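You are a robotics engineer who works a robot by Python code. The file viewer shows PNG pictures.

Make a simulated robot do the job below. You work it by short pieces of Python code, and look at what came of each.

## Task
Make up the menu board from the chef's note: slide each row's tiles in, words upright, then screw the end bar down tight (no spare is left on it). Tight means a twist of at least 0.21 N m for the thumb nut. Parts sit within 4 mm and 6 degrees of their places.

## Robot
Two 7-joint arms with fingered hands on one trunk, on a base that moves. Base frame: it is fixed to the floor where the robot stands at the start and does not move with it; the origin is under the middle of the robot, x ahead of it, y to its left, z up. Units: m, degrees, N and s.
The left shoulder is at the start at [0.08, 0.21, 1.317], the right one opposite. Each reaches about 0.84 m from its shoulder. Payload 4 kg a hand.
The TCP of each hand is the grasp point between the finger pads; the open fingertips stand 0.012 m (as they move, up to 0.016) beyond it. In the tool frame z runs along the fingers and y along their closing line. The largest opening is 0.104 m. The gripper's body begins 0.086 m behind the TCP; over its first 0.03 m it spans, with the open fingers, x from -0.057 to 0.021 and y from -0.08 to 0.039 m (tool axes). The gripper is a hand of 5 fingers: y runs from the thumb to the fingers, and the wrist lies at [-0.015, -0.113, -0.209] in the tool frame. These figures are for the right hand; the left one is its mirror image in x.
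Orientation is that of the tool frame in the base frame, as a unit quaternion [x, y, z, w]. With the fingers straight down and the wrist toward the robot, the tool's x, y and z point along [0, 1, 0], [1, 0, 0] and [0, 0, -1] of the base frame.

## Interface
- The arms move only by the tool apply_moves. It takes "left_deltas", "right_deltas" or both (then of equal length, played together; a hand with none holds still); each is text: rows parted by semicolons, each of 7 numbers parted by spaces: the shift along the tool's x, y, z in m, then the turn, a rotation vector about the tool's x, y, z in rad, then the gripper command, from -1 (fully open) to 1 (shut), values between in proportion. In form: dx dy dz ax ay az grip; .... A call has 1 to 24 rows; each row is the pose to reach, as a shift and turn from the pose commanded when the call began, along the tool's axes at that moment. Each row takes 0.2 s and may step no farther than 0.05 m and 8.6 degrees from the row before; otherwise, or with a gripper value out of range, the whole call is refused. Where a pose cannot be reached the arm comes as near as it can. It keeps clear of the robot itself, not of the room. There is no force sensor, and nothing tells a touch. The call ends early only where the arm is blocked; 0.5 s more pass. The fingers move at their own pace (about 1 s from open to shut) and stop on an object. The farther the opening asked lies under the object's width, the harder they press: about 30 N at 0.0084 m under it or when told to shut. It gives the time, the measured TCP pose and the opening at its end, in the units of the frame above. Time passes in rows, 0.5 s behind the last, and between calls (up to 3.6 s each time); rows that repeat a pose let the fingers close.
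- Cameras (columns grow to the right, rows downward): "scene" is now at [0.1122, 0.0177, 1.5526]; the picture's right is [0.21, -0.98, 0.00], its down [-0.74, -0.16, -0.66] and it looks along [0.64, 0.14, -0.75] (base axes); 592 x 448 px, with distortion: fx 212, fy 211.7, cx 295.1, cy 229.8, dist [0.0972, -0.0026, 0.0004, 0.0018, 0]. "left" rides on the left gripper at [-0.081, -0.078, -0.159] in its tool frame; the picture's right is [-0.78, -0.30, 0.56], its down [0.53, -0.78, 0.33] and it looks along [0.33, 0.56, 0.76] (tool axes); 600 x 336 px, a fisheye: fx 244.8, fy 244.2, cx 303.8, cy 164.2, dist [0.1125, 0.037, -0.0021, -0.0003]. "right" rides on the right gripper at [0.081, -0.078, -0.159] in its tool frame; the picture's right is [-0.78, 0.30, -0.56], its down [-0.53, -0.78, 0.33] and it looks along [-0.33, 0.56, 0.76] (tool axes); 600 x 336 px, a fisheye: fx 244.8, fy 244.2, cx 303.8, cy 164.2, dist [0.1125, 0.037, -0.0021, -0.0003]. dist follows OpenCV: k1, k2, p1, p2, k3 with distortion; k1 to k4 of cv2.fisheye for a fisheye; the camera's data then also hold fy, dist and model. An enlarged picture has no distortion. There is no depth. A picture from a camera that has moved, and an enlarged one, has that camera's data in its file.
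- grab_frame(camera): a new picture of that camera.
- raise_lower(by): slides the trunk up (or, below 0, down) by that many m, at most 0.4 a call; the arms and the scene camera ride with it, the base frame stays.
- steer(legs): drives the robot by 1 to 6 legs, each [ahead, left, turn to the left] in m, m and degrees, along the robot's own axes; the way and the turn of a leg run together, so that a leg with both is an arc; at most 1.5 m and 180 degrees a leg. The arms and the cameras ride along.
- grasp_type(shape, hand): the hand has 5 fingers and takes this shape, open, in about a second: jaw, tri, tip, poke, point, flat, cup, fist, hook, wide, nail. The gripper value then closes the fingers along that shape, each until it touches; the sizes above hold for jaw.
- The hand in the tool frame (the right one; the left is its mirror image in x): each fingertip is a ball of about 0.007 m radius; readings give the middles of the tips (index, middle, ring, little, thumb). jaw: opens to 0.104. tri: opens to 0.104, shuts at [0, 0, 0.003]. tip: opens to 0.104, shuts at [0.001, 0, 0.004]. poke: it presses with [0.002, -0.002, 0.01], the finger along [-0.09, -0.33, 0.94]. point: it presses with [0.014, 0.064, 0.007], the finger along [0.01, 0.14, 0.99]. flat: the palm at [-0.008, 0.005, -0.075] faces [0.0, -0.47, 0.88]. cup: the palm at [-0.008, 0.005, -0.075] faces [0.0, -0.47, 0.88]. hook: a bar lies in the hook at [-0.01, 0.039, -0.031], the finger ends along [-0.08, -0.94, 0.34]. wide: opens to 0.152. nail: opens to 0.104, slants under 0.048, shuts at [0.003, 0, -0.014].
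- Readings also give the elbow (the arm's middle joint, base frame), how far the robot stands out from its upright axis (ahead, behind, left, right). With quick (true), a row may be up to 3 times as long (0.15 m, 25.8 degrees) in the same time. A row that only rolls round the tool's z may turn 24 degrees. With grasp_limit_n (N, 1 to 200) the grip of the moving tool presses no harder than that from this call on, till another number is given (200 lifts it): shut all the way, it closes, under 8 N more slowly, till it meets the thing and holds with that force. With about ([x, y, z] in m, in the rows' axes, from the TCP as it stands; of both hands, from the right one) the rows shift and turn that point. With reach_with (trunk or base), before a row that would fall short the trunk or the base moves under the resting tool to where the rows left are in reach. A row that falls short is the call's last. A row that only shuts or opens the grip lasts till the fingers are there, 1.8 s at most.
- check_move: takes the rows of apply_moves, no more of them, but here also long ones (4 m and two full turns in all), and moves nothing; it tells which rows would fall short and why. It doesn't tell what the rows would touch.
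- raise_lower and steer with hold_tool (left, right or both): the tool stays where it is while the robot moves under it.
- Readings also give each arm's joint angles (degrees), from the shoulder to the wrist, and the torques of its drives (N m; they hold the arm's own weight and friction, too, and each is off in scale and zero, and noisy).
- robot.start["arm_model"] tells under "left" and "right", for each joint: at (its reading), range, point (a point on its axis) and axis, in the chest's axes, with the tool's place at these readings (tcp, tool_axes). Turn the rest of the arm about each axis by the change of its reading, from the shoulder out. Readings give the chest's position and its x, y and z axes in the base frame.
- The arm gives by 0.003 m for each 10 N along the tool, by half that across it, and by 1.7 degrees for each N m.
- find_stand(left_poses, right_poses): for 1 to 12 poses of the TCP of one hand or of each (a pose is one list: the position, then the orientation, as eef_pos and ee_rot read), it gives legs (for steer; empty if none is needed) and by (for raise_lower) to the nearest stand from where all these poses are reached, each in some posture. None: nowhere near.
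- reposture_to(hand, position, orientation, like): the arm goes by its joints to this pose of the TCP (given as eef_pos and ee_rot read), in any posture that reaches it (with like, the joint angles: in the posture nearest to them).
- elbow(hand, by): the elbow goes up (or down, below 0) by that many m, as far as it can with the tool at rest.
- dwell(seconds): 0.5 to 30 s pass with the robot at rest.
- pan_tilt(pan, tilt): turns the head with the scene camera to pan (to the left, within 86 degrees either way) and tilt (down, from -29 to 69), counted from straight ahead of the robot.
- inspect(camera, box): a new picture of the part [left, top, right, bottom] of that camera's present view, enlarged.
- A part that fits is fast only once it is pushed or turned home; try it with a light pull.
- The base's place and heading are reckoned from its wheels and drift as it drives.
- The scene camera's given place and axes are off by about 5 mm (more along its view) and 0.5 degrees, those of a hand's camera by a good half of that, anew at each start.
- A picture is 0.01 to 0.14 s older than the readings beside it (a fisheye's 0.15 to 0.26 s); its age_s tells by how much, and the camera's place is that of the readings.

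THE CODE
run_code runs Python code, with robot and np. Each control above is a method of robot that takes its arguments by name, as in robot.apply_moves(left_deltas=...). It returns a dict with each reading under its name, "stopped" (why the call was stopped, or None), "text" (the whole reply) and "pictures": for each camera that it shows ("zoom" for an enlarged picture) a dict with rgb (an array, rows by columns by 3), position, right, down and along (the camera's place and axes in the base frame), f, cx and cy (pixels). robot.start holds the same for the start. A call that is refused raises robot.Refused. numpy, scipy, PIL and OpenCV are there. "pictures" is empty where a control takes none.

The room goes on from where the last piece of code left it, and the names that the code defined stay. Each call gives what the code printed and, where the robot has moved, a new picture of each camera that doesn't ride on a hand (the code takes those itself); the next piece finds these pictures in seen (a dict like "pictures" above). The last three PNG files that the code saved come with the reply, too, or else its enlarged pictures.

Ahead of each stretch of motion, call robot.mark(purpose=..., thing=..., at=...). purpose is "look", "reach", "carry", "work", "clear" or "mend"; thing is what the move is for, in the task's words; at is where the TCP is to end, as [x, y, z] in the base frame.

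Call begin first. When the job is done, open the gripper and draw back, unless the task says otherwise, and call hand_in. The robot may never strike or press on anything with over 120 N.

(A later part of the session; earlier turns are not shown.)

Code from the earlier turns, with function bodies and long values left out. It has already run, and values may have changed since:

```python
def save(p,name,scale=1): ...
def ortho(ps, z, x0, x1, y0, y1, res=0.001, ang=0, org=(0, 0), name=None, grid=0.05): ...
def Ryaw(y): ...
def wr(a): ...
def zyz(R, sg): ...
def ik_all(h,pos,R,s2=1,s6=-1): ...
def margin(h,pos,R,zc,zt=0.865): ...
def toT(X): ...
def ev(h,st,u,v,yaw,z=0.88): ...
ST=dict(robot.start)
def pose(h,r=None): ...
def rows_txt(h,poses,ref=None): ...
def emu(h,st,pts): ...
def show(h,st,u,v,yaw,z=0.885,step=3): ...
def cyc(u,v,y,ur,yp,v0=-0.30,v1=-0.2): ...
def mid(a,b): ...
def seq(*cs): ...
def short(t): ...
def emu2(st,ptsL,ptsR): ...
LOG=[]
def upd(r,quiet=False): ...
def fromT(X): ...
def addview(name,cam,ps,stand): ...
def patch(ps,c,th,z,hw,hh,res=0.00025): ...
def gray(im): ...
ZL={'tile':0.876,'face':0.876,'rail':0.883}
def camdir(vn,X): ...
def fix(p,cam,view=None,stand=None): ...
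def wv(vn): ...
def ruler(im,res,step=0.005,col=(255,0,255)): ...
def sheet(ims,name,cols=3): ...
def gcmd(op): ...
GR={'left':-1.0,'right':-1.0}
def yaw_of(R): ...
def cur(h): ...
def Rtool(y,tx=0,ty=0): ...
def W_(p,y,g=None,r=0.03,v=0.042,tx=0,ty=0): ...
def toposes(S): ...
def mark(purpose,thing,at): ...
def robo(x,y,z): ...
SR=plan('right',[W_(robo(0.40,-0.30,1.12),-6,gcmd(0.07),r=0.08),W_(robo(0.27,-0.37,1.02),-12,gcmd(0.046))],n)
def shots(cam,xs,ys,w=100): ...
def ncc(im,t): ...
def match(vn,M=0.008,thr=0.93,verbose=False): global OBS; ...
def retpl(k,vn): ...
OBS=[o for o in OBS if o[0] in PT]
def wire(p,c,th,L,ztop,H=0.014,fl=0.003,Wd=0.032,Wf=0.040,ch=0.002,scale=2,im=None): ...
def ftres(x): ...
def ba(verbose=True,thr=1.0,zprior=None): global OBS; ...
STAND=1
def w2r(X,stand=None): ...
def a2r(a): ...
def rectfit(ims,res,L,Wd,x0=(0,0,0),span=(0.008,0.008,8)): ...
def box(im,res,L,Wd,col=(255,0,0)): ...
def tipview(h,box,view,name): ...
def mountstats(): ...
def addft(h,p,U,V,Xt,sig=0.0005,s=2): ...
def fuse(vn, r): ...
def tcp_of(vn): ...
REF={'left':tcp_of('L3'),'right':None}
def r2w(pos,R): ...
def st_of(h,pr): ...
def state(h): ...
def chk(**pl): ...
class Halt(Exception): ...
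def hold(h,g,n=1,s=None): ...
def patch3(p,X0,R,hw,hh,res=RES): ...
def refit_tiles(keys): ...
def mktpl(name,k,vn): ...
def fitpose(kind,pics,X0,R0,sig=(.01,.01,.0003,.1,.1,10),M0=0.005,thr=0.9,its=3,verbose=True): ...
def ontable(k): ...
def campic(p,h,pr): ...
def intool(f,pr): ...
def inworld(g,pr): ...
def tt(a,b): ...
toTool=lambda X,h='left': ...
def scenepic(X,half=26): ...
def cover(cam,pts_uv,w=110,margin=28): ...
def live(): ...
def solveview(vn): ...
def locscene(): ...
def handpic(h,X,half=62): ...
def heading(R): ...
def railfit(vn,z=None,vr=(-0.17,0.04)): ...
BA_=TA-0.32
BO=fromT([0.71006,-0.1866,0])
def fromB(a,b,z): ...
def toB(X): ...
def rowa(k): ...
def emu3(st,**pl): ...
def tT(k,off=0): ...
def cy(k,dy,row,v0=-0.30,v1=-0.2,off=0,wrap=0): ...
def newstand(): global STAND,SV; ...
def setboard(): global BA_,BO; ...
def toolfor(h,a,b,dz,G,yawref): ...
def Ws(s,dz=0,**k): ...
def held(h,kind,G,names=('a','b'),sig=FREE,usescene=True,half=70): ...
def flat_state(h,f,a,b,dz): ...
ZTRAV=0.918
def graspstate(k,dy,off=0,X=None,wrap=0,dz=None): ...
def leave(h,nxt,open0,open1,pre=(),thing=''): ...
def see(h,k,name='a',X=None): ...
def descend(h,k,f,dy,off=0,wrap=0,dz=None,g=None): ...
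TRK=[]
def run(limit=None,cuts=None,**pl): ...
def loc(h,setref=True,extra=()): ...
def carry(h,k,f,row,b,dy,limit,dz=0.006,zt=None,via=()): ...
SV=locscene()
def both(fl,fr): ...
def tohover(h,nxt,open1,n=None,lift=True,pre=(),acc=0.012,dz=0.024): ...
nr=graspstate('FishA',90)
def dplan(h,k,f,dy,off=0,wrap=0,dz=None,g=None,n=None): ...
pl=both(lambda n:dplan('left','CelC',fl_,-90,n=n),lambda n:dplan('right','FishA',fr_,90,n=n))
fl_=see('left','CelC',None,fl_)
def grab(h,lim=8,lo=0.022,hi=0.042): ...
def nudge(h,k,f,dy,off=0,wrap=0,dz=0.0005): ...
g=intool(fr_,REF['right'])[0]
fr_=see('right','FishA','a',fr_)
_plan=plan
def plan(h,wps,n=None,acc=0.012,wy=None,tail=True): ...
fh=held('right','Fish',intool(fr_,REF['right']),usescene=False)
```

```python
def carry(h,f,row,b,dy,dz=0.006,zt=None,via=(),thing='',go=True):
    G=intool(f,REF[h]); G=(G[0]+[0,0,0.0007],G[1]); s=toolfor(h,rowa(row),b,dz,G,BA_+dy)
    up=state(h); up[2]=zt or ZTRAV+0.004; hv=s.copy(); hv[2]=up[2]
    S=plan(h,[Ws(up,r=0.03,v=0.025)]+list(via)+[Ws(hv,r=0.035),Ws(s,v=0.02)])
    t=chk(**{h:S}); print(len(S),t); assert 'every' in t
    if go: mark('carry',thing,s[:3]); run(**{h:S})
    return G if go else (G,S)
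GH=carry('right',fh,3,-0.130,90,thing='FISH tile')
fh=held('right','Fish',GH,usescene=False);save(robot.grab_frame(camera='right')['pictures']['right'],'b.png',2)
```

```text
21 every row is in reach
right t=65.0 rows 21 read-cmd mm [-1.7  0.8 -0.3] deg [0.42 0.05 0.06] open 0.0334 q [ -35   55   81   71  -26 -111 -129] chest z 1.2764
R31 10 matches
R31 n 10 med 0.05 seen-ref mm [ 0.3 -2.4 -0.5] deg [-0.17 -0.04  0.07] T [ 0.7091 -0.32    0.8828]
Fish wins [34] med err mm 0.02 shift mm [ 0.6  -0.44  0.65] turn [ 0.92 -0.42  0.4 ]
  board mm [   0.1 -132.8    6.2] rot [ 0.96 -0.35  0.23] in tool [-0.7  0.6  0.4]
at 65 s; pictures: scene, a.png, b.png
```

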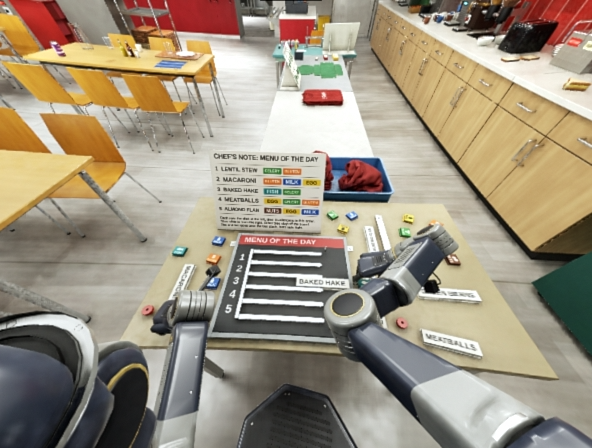

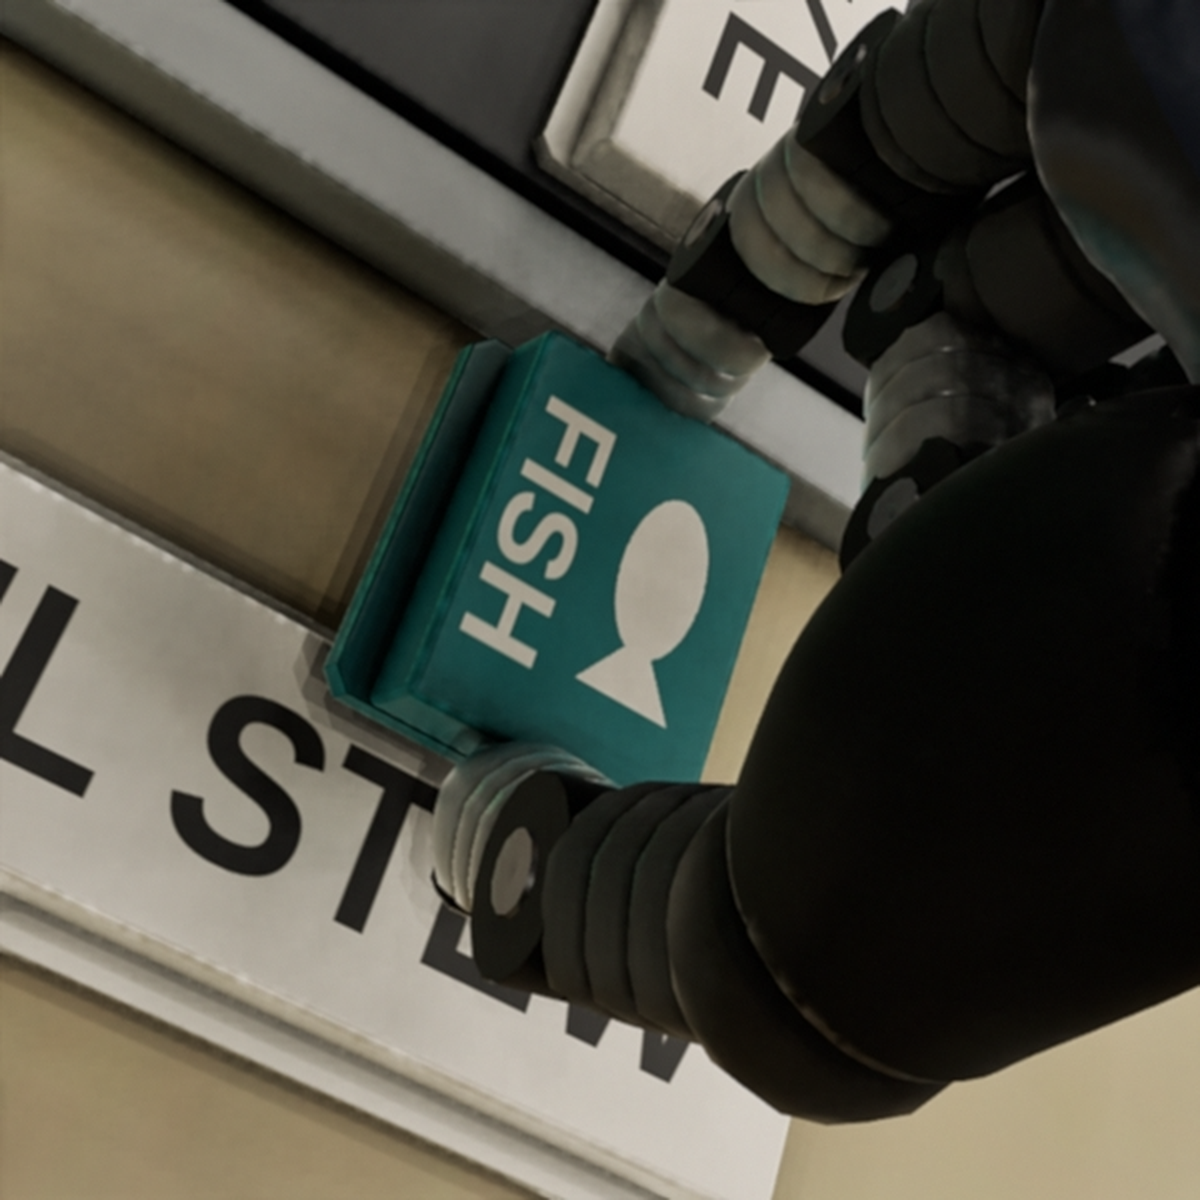

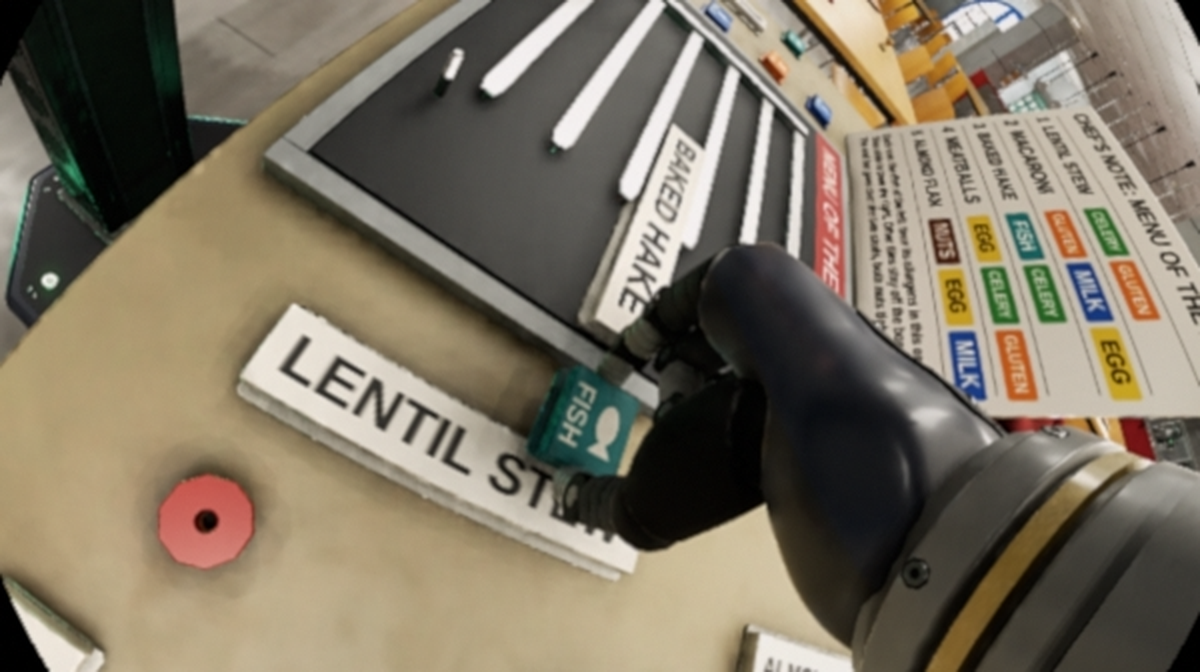

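```python
def slide(h,f,row,b1,L=0.0397,dz=-0.0005,thing='',go=True):
    b0=toB(f[0])[1]; a=rowa(row); bm=-L/2-0.008; w=[]
    if b0<bm-0.04: w+=[Ws(flat_state(h,f,a,b0+0.008,0.0028),r=0.005,v=0.008),Ws(flat_state(h,f,a,bm-0.022,0.0022),r=0.005,v=0.018)]
    w+=[Ws(flat_state(h,f,a,max(bm,b0+0.002) if b0<bm else b0,dz),r=0.004,v=0.009)]
    if b1>bm+0.03: w+=[Ws(flat_state(h,f,a,bm+0.02,dz),r=0.004,v=0.009),Ws(flat_state(h,f,a,b1,dz),v=0.018)]
    else: w+=[Ws(flat_state(h,f,a,b1,dz),v=0.008)]
    S=plan(h,w,acc=0.008); t=chk(**{h:S}); print(len(S),t)
    if not go: return S
    assert 'every' in t
    mark('work',thing,S[-1][:3]); run(**{h:S})
GH=intool(fh,REF['right'])
slide('right',fh,3,0.020,thing='FISH tile into row 3')
fh=held('right','Fish',GH,usescene=False);save(scenepic(REF['right'][0],34),'b.png',2)
```

```text
15 every row is in reach
right t=68.3 rows 15 read-cmd mm [-3.2  2.6 -0.3] deg [0.23 0.07 0.1 ] open 0.0334 q [ -58   57   87   72  -24  -99 -114] chest z 1.2778
R32 10 matches
R32 n 10 med 0.03 seen-ref mm [-1.2  0.   0.8] deg [0.26 0.11 0.14] T [ 0.7086 -0.1668  0.877 ]
Fish wins [34] med err mm 0.02 shift mm [ 0.37 -0.1   0.06] turn [-0.1  -0.52  0.22]
  board mm [-0.8 20.3  0.4] rot [ 0.75 -0.74  0.48] in tool [-1.1  0.5  0.3]
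at 68 s; pictures: scene, a.png, b.png
```

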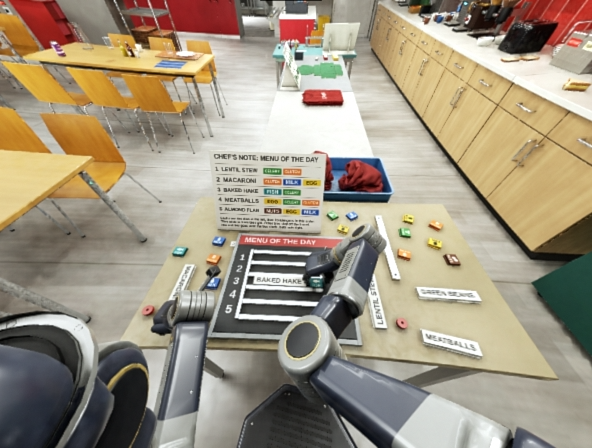

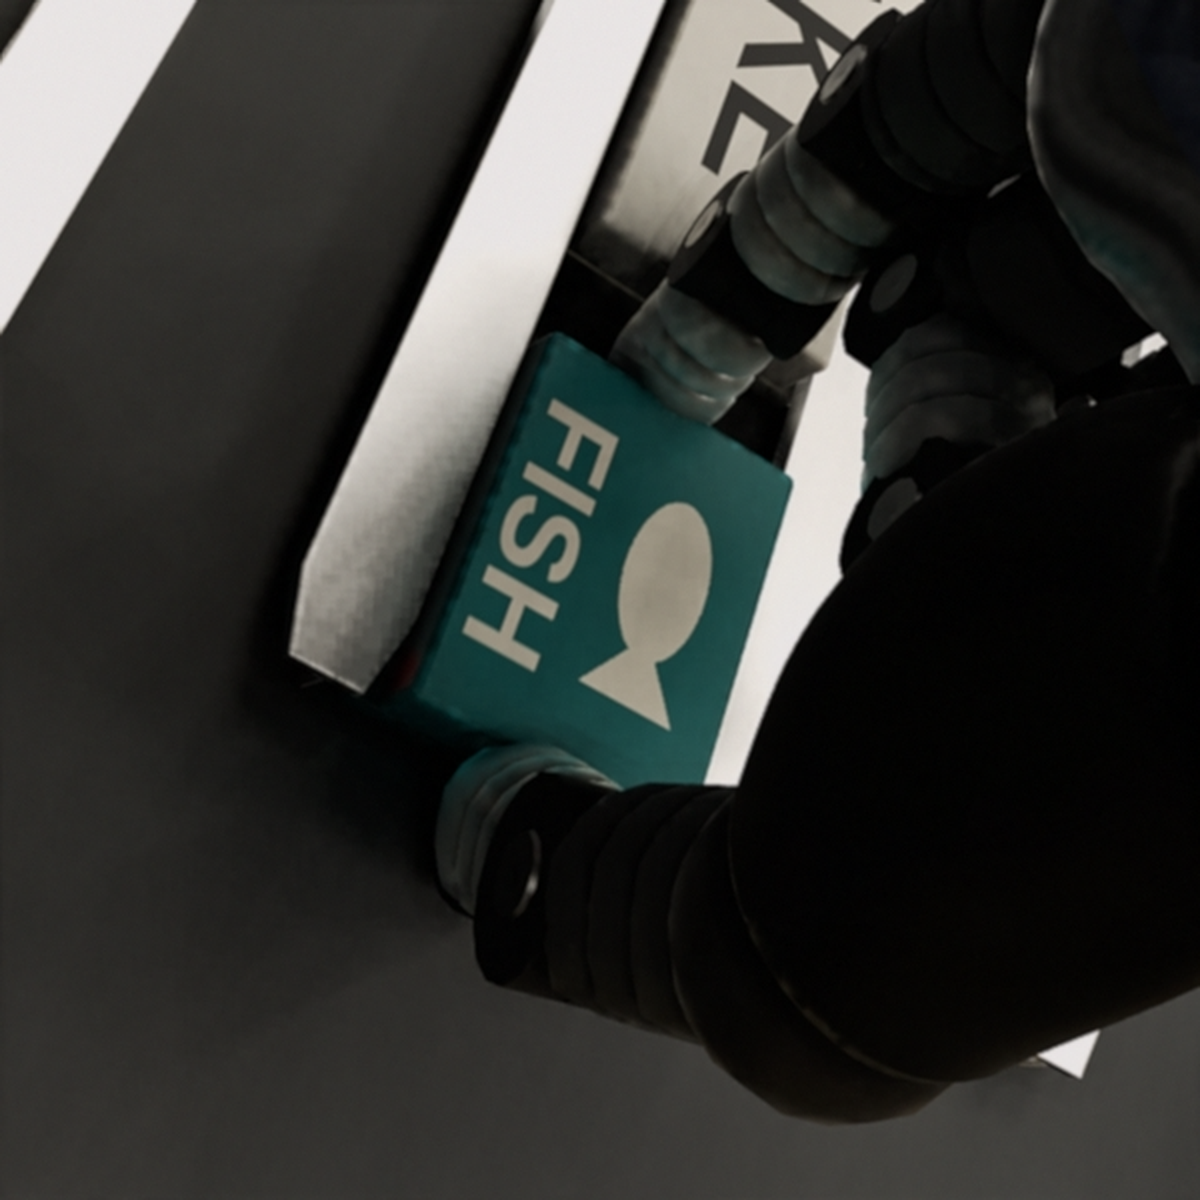

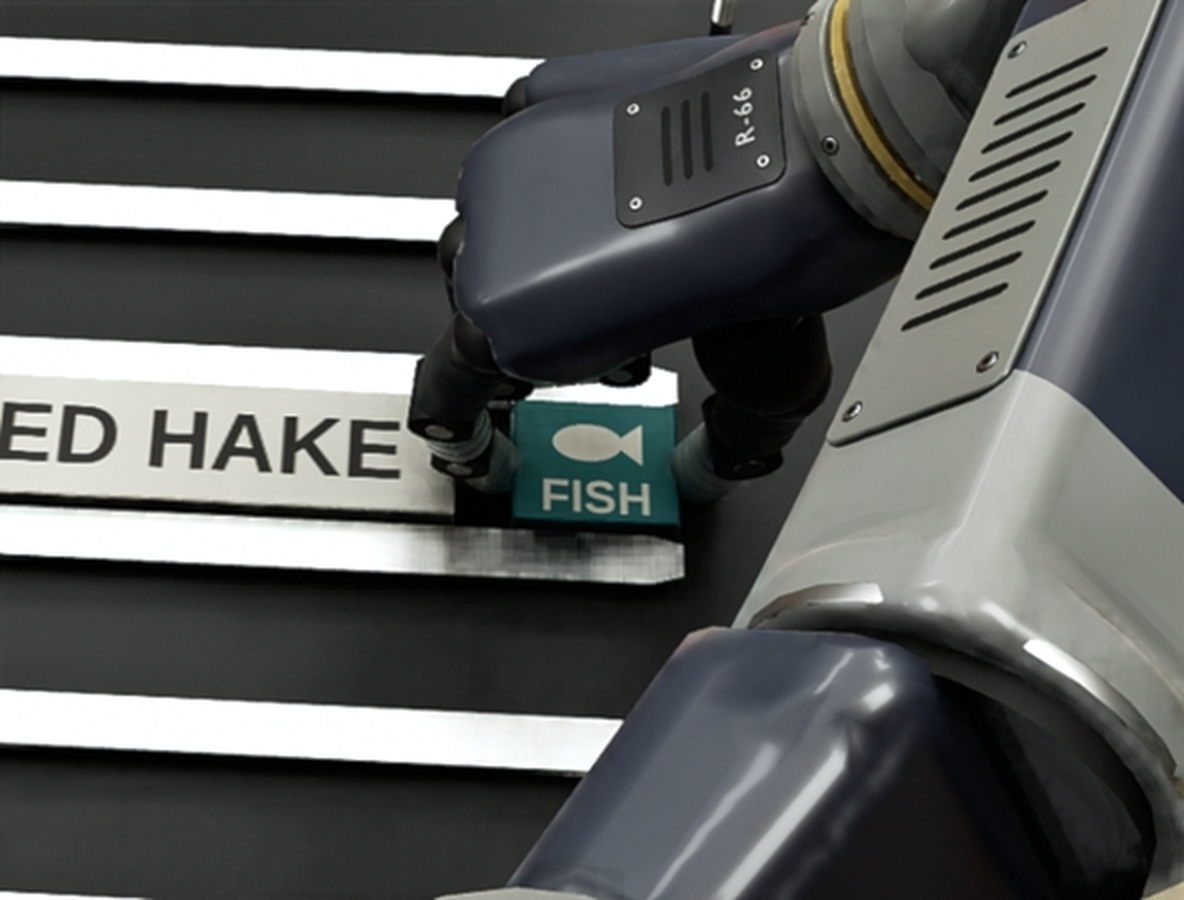

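```python
mark('reach','CELERY tile (left hand closes, right lets FISH go)',REF['left'][0])
run(limit=8,left=hold('left',1.0),right=hold('right',gcmd(0.048)))
print(ST['left_fingertips'],ST['right_fingertips'])
fl=held('left','Cel',intool(fl_,REF['left']),usescene=False)
GL,S=carry('left',fl,3,-0.052,-90,go=False)
nr=graspstate('Meat',0,0.004); nr2=nr.copy()
def aside(h,nxt,n=None,z=ZTRAV):
    s=state(h); up=s.copy(); up[2]=z; up[4:6]=0; hv=nxt.copy(); hv[2]=z
    return plan(h,[Ws(up,r=0.03,v=0.03),Ws(hv)],n)
SR=aside('right',nr); print(len(SR),len(S))
def pad(S,n): return np.vstack([S]+[S[-1:]]*(n-len(S)))
pl=dict(left=S,right=pad(SR,len(S)));print(chk(**pl))
```

```text
left t=70.0 rows 1 read-cmd mm [-0.   1.2 -0.4] deg [ 0.08 -0.08 -0.14] open 0.0361 q [ 19 -21  -1 120 -34 -85  66] chest z 1.2778
right t=70.0 rows 1 read-cmd mm [-2.1  2.2 -0.9] deg [-0.02 -0.15 -0.06] open 0.0481 q [ -58   57   87   72  -24  -99 -114] chest z 1.2778
[[-0.0081, 0.0239, 0.0042], [0.0087, 0.0238, 0.0043], [0.0252, -0.008, -0.0597], [0.0348, -0.0081, -0.0662], [-0.0002, -0.0271, 0.0029]] [[-0.0005, 0.0316, 0.0042], [-0.0083, -0.0041, -0.0474], [-0.0251, -0.0062, -0.0564], [-0.0355, -0.0079, -0.0616], [-0.0006, -0.032, 0.0029]]
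L33 4 matches
L33 n 4 med 0.02 seen-ref mm [ 0.2  0.6 -0.2] deg [-0.04 -0.   -0.09] T [0.5827 0.2097 0.8628]
Cel wins [30] med err mm 0.01 shift mm [0.01 0.91 0.5 ] turn [ 0.32 -0.06 -0.02]
  board mm [-129.4  394.8  -13.4] rot [  0.03   0.46 166.55] in tool [-0.4 -0.8 -0.1]
28 left hand would fall short: row 20, 21 (row 20: the arm would meet the other arm; short by 0.008 m and 3.0 degrees; another posture of the arm reaches the last pose; with reach_with the robot looks for a place from which the rows are in reach)
Traceback (most recent call last):
  File "code73", line 6, in <module>
    GL,S=carry('left',fl,3,-0.052,-90,go=False)
         ~~~~~^^^^^^^^^^^^^^^^^^^^^^^^^^^^^^^^^
  File "code71", line 6, in carry
    t=chk(**{h:S}); print(len(S),t); assert 'every' in t
                                            ^^^^^^^^^^^^
AssertionError
at 70 s; pictures: scene, a.png
```

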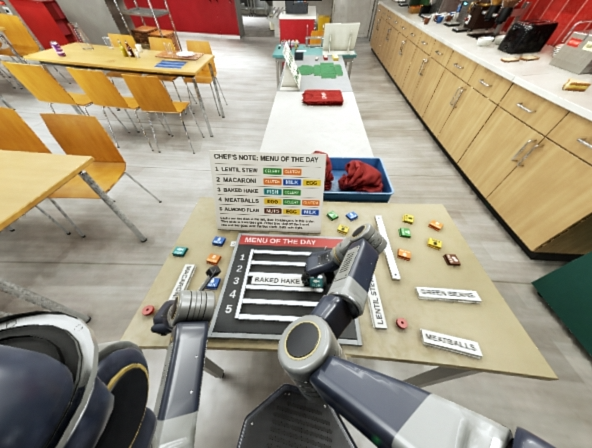

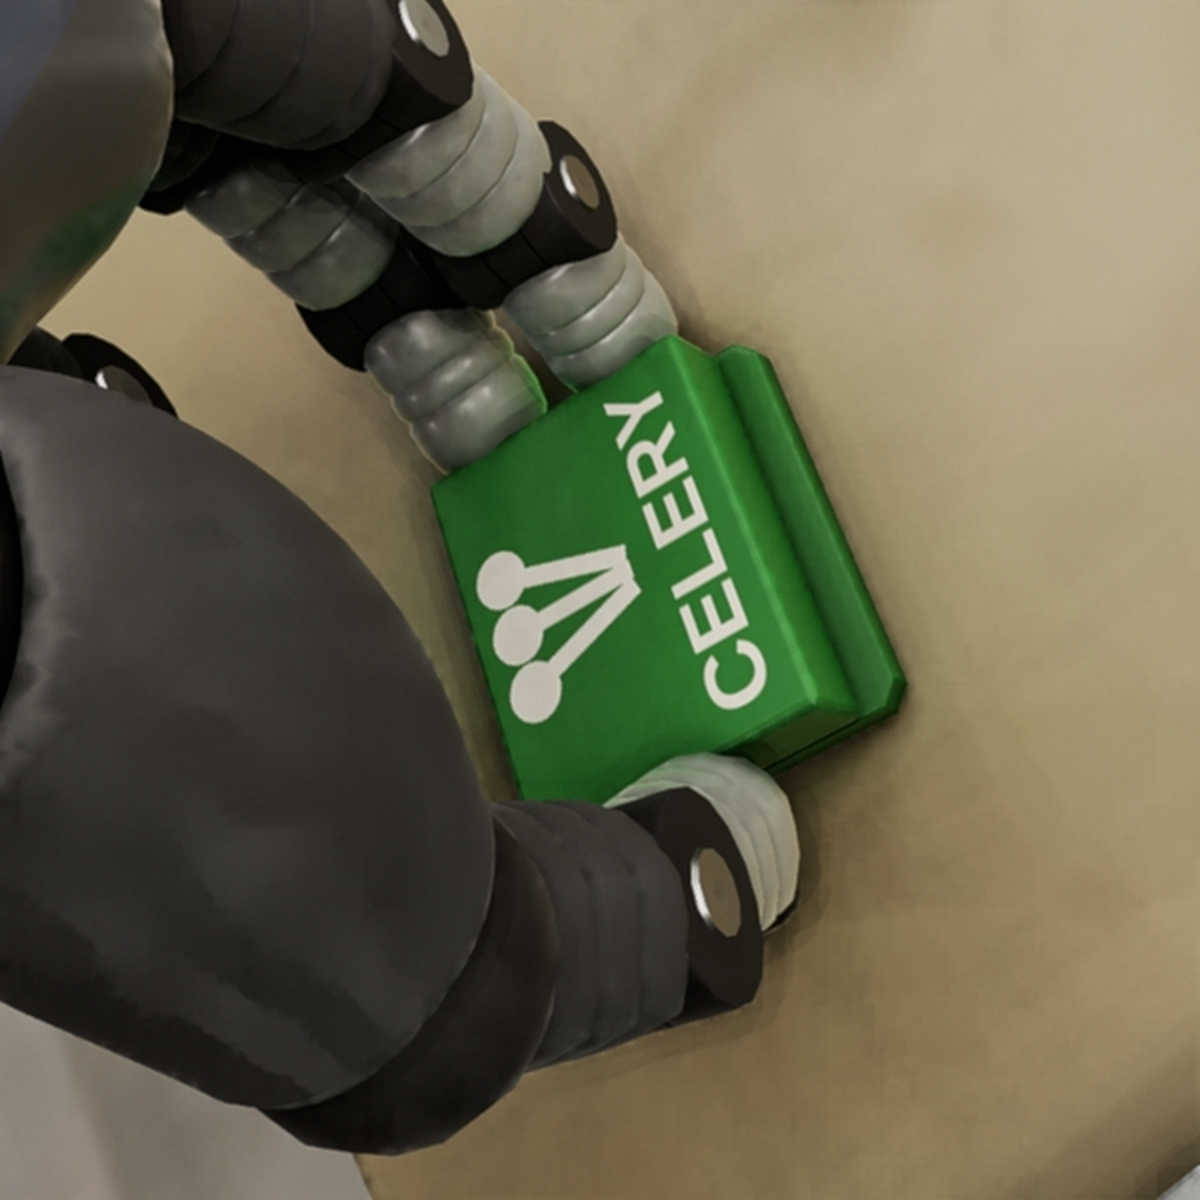

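```python
def carryplan(h,f,row,b,dy,dz=0.006,zt=None,via=(),wy=None,n=None):
    G=intool(f,REF[h]); G=(G[0]+[0,0,0.0005],G[1]); s=toolfor(h,rowa(row),b,dz,G,BA_+dy)
    up=state(h); up[2]=zt or ZTRAV+0.004; hv=s.copy(); hv[2]=up[2]
    return G,plan(h,[Ws(up,r=0.03,v=0.025)]+list(via)+[Ws(hv,r=0.035),Ws(s,v=0.02)],wy=wy,n=n)
def aside(h,nxt,n=None,z=ZTRAV):
    s=state(h); up=s.copy(); up[2]=z; up[4:6]=0; hv=nxt.copy(); hv[2]=z
    return plan(h,[Ws(up,r=0.03,v=0.03),Ws(hv)],n)
def pad(S,n): return np.vstack([S]+[S[-1:]]*(n-len(S)))
nr=graspstate('Meat',0,0.004)
GL,S=carryplan('left',fl,3,-0.056,-90,wy=10.5); SR=aside('right',nr); print(len(S),len(SR),np.abs(np.diff(S[:,3])).max())
pl=dict(left=S,right=pad(SR,len(S)));t=chk(**pl);print(t)
if 'every' in t:
    mark('carry','CELERY tile',S[-1][:3])
    try: run(**pl); fl=held('left','Cel',GL,usescene=False)
    except robot.Refused as e: print('refused',e)
```

```text
23 18 10.460553561515301
every row is in reach
refused row 6 steps farther than a row can; nothing moved
at 70 s; pictures: scene
```

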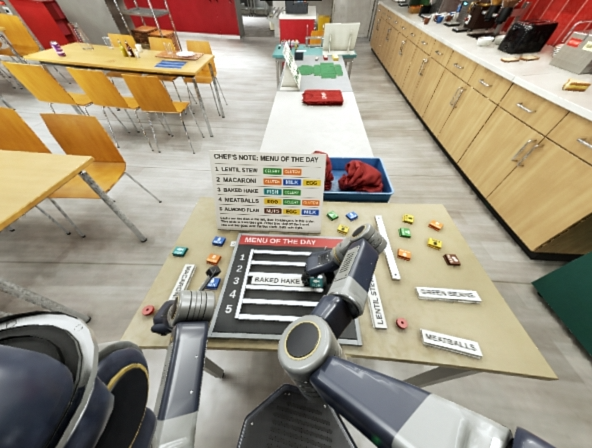

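```python
WY=8.4
def carryplan(h,f,row,b,dy,dz=0.02,zt=None,via=(),n=None,early=0.0):
    G=intool(f,REF[h]); G=(G[0]+[0,0,0.0005],G[1]); s=toolfor(h,rowa(row),b,dz,G,BA_+dy)
    s0=state(h); up=s0.copy(); up[2]=zt or ZTRAV; hv=s.copy(); hv[2]=up[2]; d=s[3]-s0[3]
    w=[Ws(up,r=0.03,v=0.042)]
    if abs(d)>120:
        u1=s0.copy(); u1[2]+=0.016; up[3]+=np.sign(d)*8; hv[3]-=np.sign(d)*4; w=[Ws(u1,r=0.008,v=0.025),Ws(up,r=0.025)]
    return G,plan(h,w+list(via)+[Ws(hv,r=0.03),Ws(s,v=0.025)],n=n,acc=0.014)
GL,S=carryplan('left',fl,3,-0.056,-90); SR=aside('right',nr); print(len(S),len(SR),np.abs(np.diff(S[:,3])).max())
print(np.c_[[toB(q[:3]) for q in S],S[:,3]].round(3))
pl=dict(left=S,right=pad(SR,len(S)));t=chk(**pl);print(t)
```

```text
26 17 8.114861952383798
[[ -0.13    0.396   0.871  96.274]
 [ -0.13    0.396   0.893  93.446]
 [ -0.129   0.393   0.912  88.414]
 [ -0.126   0.382   0.918  83.47 ]
 [ -0.12    0.363   0.918  77.25 ]
 [ -0.114   0.34    0.918  69.332]
 [ -0.107   0.316   0.918  61.217]
 [ -0.1     0.293   0.918  53.102]
 [ -0.093   0.269   0.918  44.987]
 [ -0.086   0.245   0.918  36.873]
 [ -0.08    0.221   0.918  28.758]
 [ -0.073   0.198   0.918  20.643]
 [ -0.066   0.174   0.918  12.528]
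 [ -0.059   0.15    0.918   4.413]
 [ -0.052   0.126   0.918  -3.702]
 [ -0.045   0.103   0.918 -11.817]
 [ -0.039   0.079   0.918 -19.932]
 [ -0.032   0.055   0.918 -28.046]
 [ -0.025   0.031   0.918 -36.161]
 [ -0.018   0.008   0.918 -44.276]
 [ -0.011  -0.016   0.918 -52.374]
 [ -0.006  -0.036   0.918 -59.214]
 [ -0.002  -0.05    0.916 -64.407]
 [  0.     -0.057   0.905 -68.641]
 [  0.     -0.057   0.897 -70.143]
 [  0.     -0.057   0.897 -70.273]]
every row is in reach
at 70 s; pictures: scene
```

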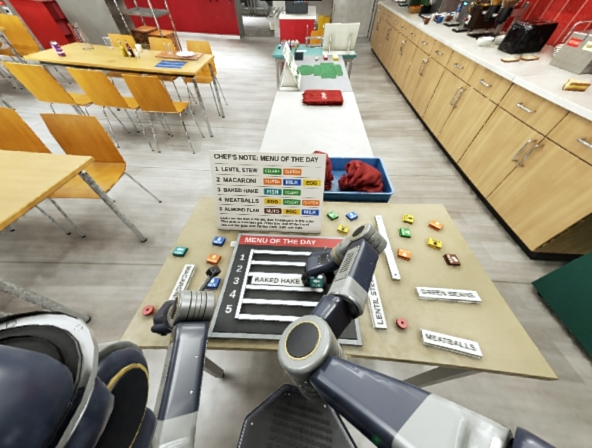

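```python
mark('carry','CELERY tile',S[-1][:3]);run(cuts=[0,3,26],**pl)
fl=held('left','Cel',GL,usescene=False);save(scenepic(REF['left'][0],34),'b.png',2)
```

```text
left t=77.2 rows 26 read-cmd mm [-0.1 -1.5  1.4] deg [-0.06 -0.06  0.23] open 0.0362 q [-10  28 -16  79  37 -83 -51] chest z 1.2776
right t=77.2 rows 26 read-cmd mm [ 0.2  2.  -1.6] deg [ 0.4  -0.27  0.22] open 0.0478 q [-31  56 111 118 -13 -93 -94] chest z 1.2776
L34 11 matches
L34 n 11 med 0.08 seen-ref mm [ 1.2 -3.1  1.7] deg [-0.1  -0.24  0.03] T [ 0.7105 -0.2467  0.8983]
Cel wins [30] med err mm 0.01 shift mm [-0.18  0.82  0.54] turn [ 0.22 -0.97 -0.3 ]
  board mm [ -0.1 -58.5  22.2] rot [-0.02 -1.   -0.39] in tool [-0.6 -1.6 -0.2]
at 77 s; pictures: scene, a.png, b.png
```

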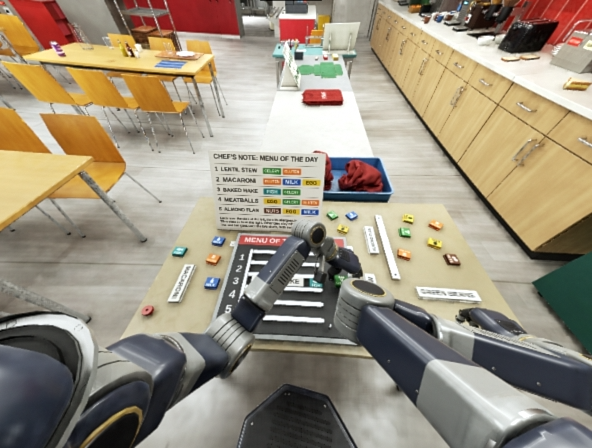

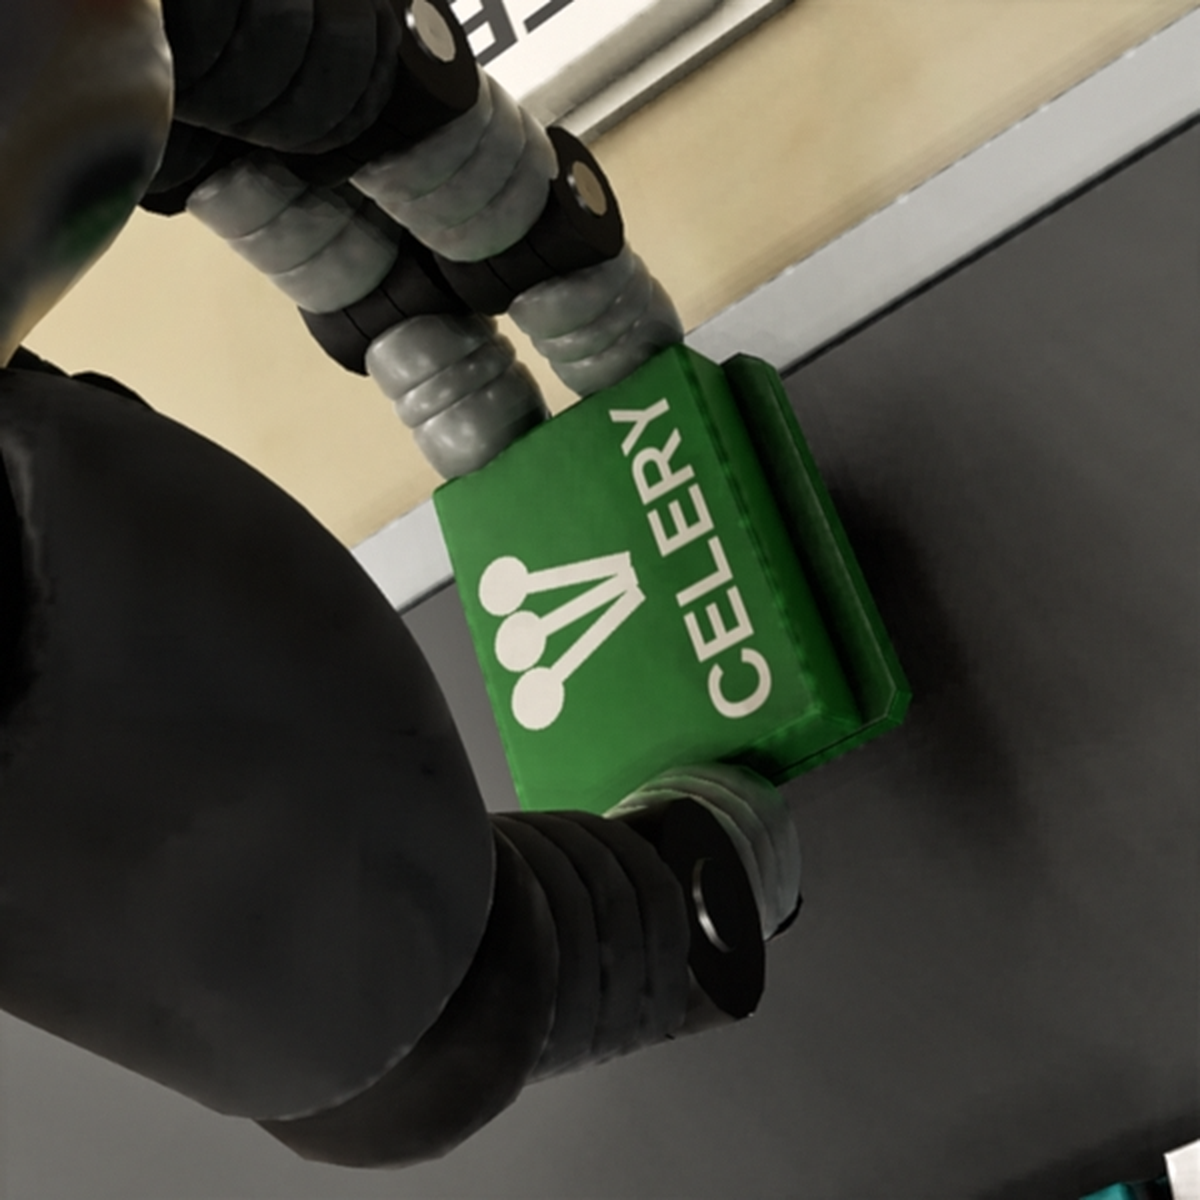

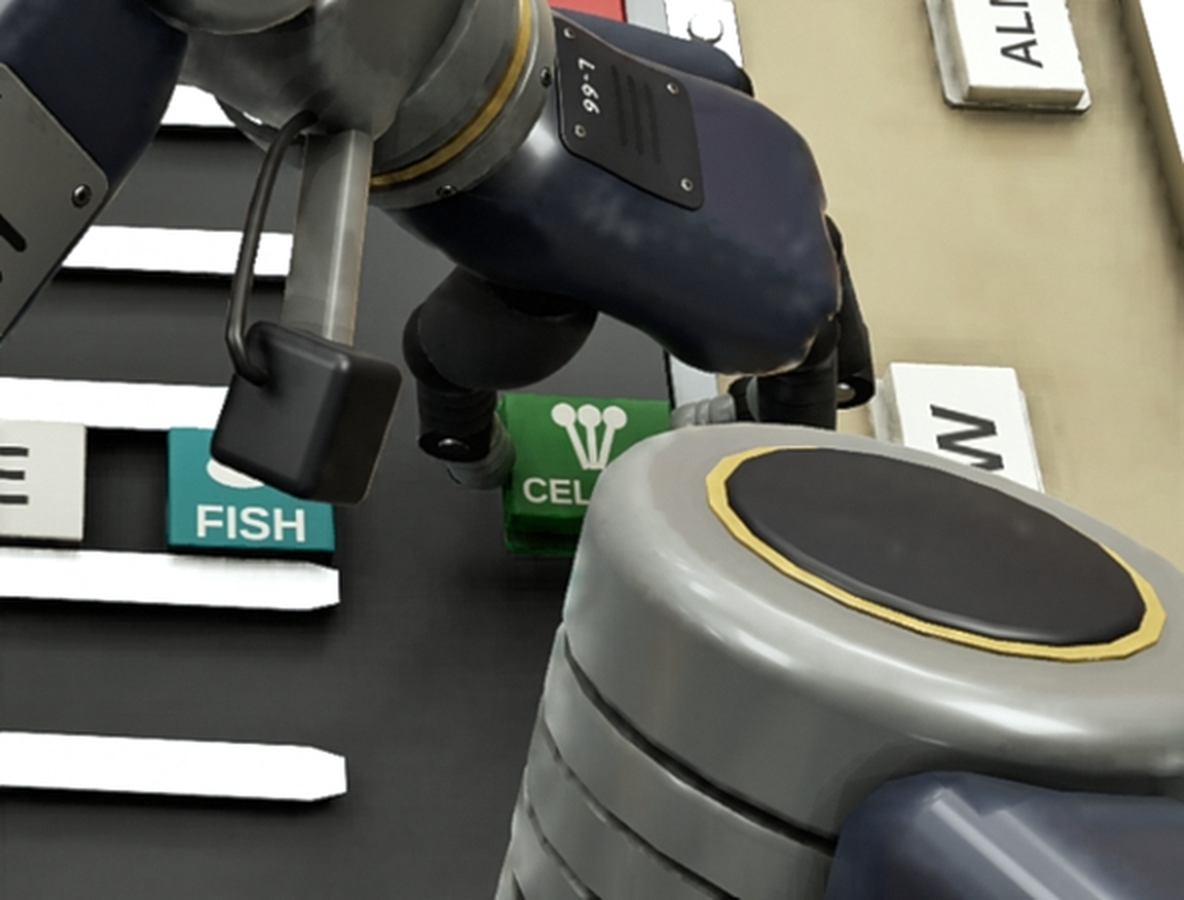

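```python
def slide(h,f,row,b1,L=0.0397,dz=-0.0005,thing='',go=True):
    b0=toB(f[0])[1]; a=rowa(row); bm=-L/2-0.007; w=[]
    if b0<bm-0.045: w+=[Ws(flat_state(h,f,a,b0+0.004,0.003),r=0.005,v=0.01),Ws(flat_state(h,f,a,bm-0.022,0.0022),r=0.005,v=0.018)]
    else: w+=[Ws(flat_state(h,f,a,min(b0+0.003,bm-0.003),0.002),r=0.004,v=0.01)]
    w+=[Ws(flat_state(h,f,a,bm,dz),r=0.004,v=0.009)]
    if b1>bm+0.03: w+=[Ws(flat_state(h,f,a,bm+0.02,dz),r=0.004,v=0.009),Ws(flat_state(h,f,a,b1,dz),v=0.018)]
    else: w+=[Ws(flat_state(h,f,a,b1,dz),v=0.008)]
    S=plan(h,w,acc=0.008); t=chk(**{h:S}); print(len(S),t)
    if not go: return S
    assert 'every' in t
    G=intool(f,REF[h]); mark('work',thing,S[-1][:3]); run(**{h:S}); return G
GL=slide('left',fl,3,-0.011,thing='CELERY tile into row 3')
fl=held('left','Cel',GL,usescene=False);save(scenepic(REF['left'][0],34),'b.png',2)
```

```text
9 every row is in reach
left t=79.3 rows 9 read-cmd mm [-2.3  1.6  0.6] deg [ 0.1   0.11 -0.04] open 0.0362 q [ -5  23 -14  82  38 -84 -58] chest z 1.2776
L35 12 matches
L35 n 12 med 0.07 seen-ref mm [-0.4 -0.2  0.2] deg [ 0.14 -0.08 -0.  ] T [ 0.7104 -0.1992  0.8758]
Cel wins [30] med err mm 0.01 shift mm [ 0.05 -0.2   0.53] turn [0.13 1.04 0.04]
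  board mm [ -0.4 -11.2   0.2] rot [0.04 0.04 0.18] in tool [-0.5 -1.4 -0.7]
at 79 s; pictures: scene, a.png, b.png
```

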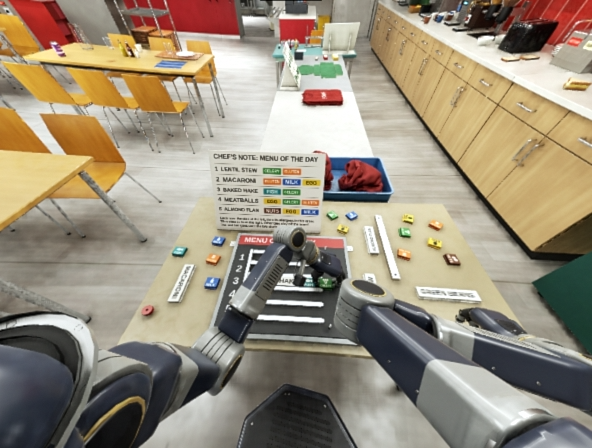

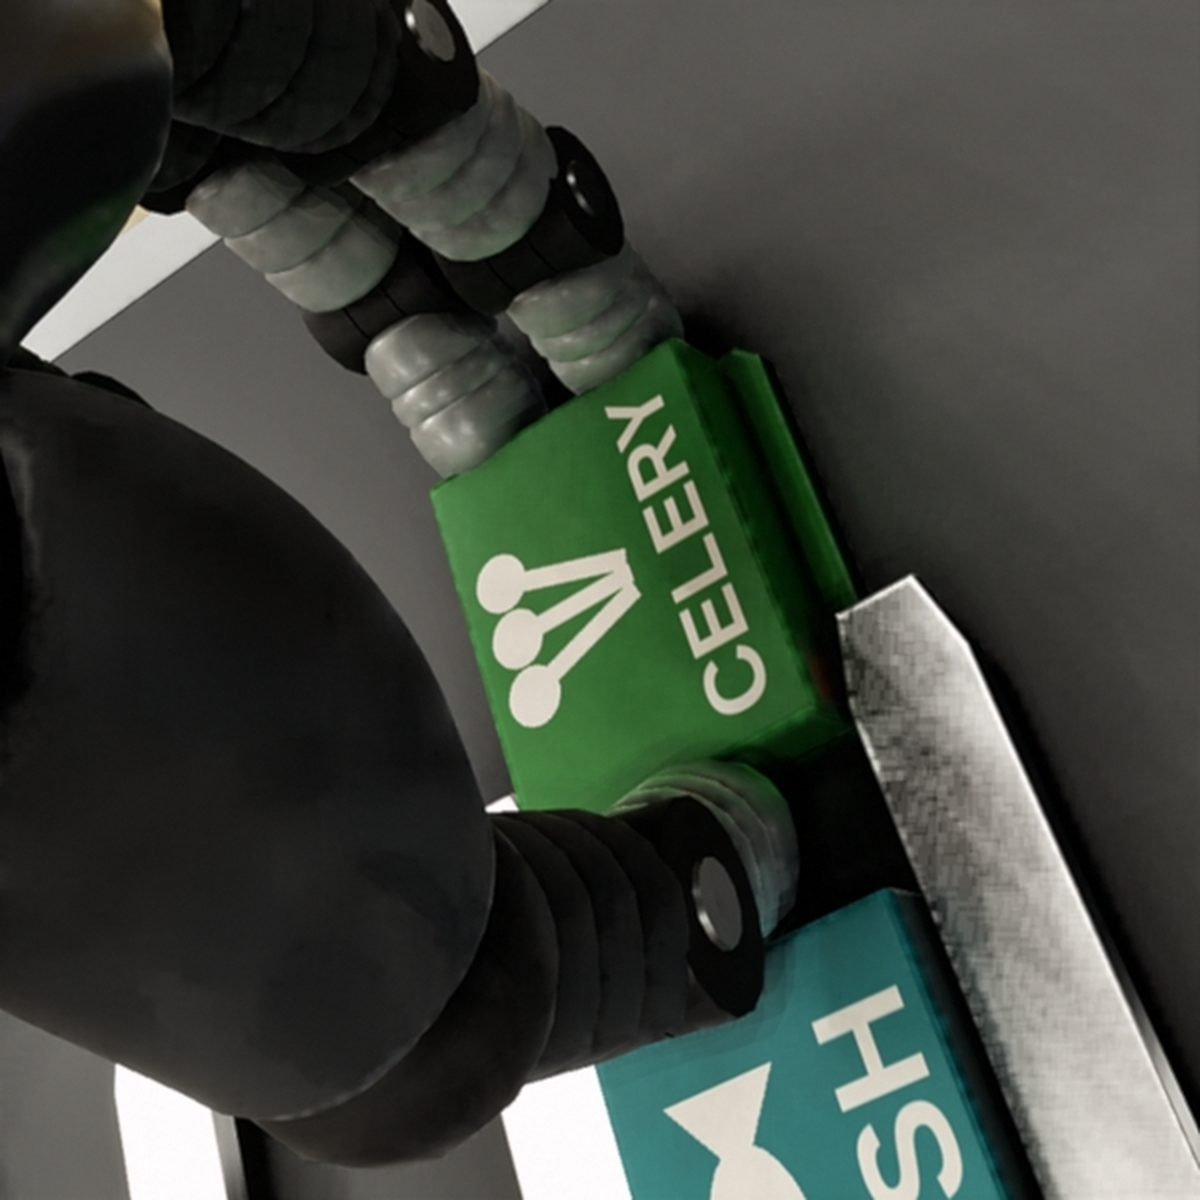

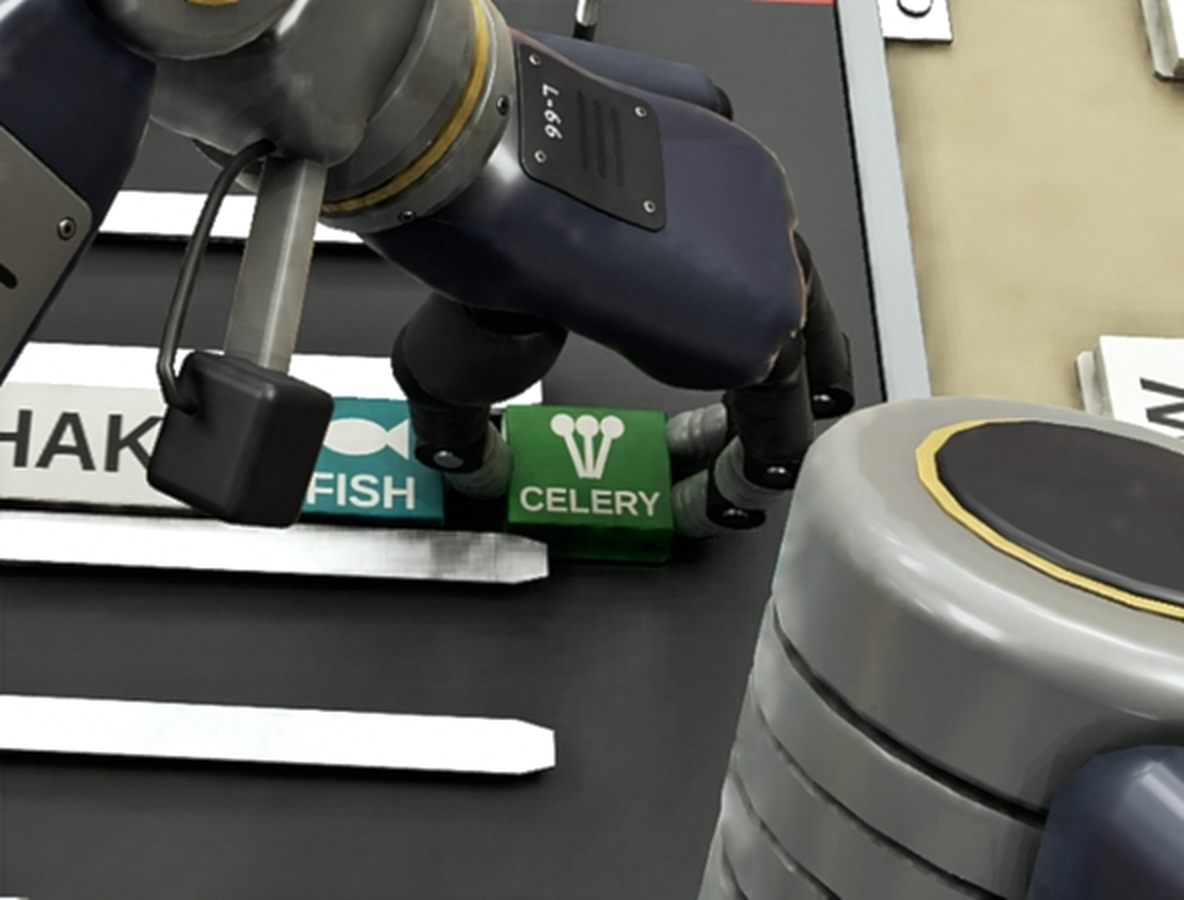

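```python
BHOME=-0.0019
def tiltpush(h,row,who,op=0.047,over=0.0035,tilt=16):
    s=state(h); sg=1 if who=='fingers' else -1; o=op/2+0.0072
    pt=np.array([0,sg*o,0.004 if sg>0 else 0.003]); rad=0.007 if sg>0 else 0.008
    yaw=BA_+90*round(wr(s[3]-BA_)/90); yaw=s[3]+wr(yaw-s[3])
    b0=toB(REF[h][0]+REF[h][1]@pt)[1]; hz=ZL['face']+0.0097
    def at(b,tx,z=hz): R=Rtool(yaw,tx); return np.r_[fromB(rowa(row),b,z)-R@pt,yaw,tx,0,0]
    g=GR[h]; GR[h]=gcmd(op)
    S=plan(h,[Ws(at(b0,sg*tilt/2),r=0.002,v=0.03),Ws(at(b0,sg*tilt),r=0.003,v=0.03),Ws(at(BHOME-rad-0.006,sg*tilt),r=0.003,v=0.012),Ws(at(BHOME-rad+over,sg*tilt),v=0.005)],acc=0.012); GR[h]=g
    return np.vstack([hold(h,gcmd(op)),S])
S=tiltpush('left',3,'fingers');t=chk(left=S);print(len(S),t);print(np.c_[[toB(q[:3]) for q in S],S[:,3:5]].round(4))
assert 'every' in t
mark('work','row 3 tiles (push home)',S[-1][:3]);run(left=S)
def rowpic(name='b',z=None,b0=-0.09,b1=0.28,res=0.0004):
    global SV
    SV=locscene(); ps=[fix(scenepic(fromB(a,b,0.876),30),'scene',SV,STAND) for a in (-0.08,0.06) for b in np.arange(b0+0.06,b1,0.11)]
    ortho(ps,z or ZL['face']+0.012,-0.15,0.15,b0,b1,res=res,ang=BA_,org=BO[:2],name=name,grid=0.05); return ps
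loc('left');save(handpic('left',fromB(0,0.01,0.876),70),'a.png',2);save(scenepic(fromB(0,0.05,0.876),40),'b.png',2)
```

```text
12 every row is in reach
[[  0.0002  -0.0126   0.8758 -69.8394  -0.5612]
 [  0.0001  -0.0127   0.8768 -69.9663   0.729 ]
 [  0.0001  -0.0131   0.8792 -70.2801   3.9214]
 [  0.      -0.0136   0.8826 -70.6811   8.755 ]
 [  0.      -0.0144   0.8848 -70.6811  13.0926]
 [  0.      -0.0148   0.886  -70.6811  15.5356]
 [  0.      -0.0063   0.8863 -70.6811  16.    ]
 [  0.       0.005    0.8863 -70.6811  16.    ]
 [ -0.       0.0139   0.8863 -70.6811  16.    ]
 [  0.       0.0187   0.8863 -70.6811  16.    ]
 [ -0.       0.0227   0.8863 -70.6811  16.    ]
 [ -0.       0.023    0.8863 -70.6811  16.    ]]
left t=82.8 rows 12 read-cmd mm [-0.8 -0.1 -0.4] deg [-0.02  0.18  0.17] open 0.0492 q [ -6  28 -19  82  26 -96 -52] chest z 1.2762
L36 12 matches
L36 n 12 med 0.04 seen-ref mm [ 0.6 -0.8 -0.3] deg [-0.1   0.15  0.12] T [ 0.7107 -0.1645  0.886 ]
at 83 s; pictures: scene, a.png, b.png
```

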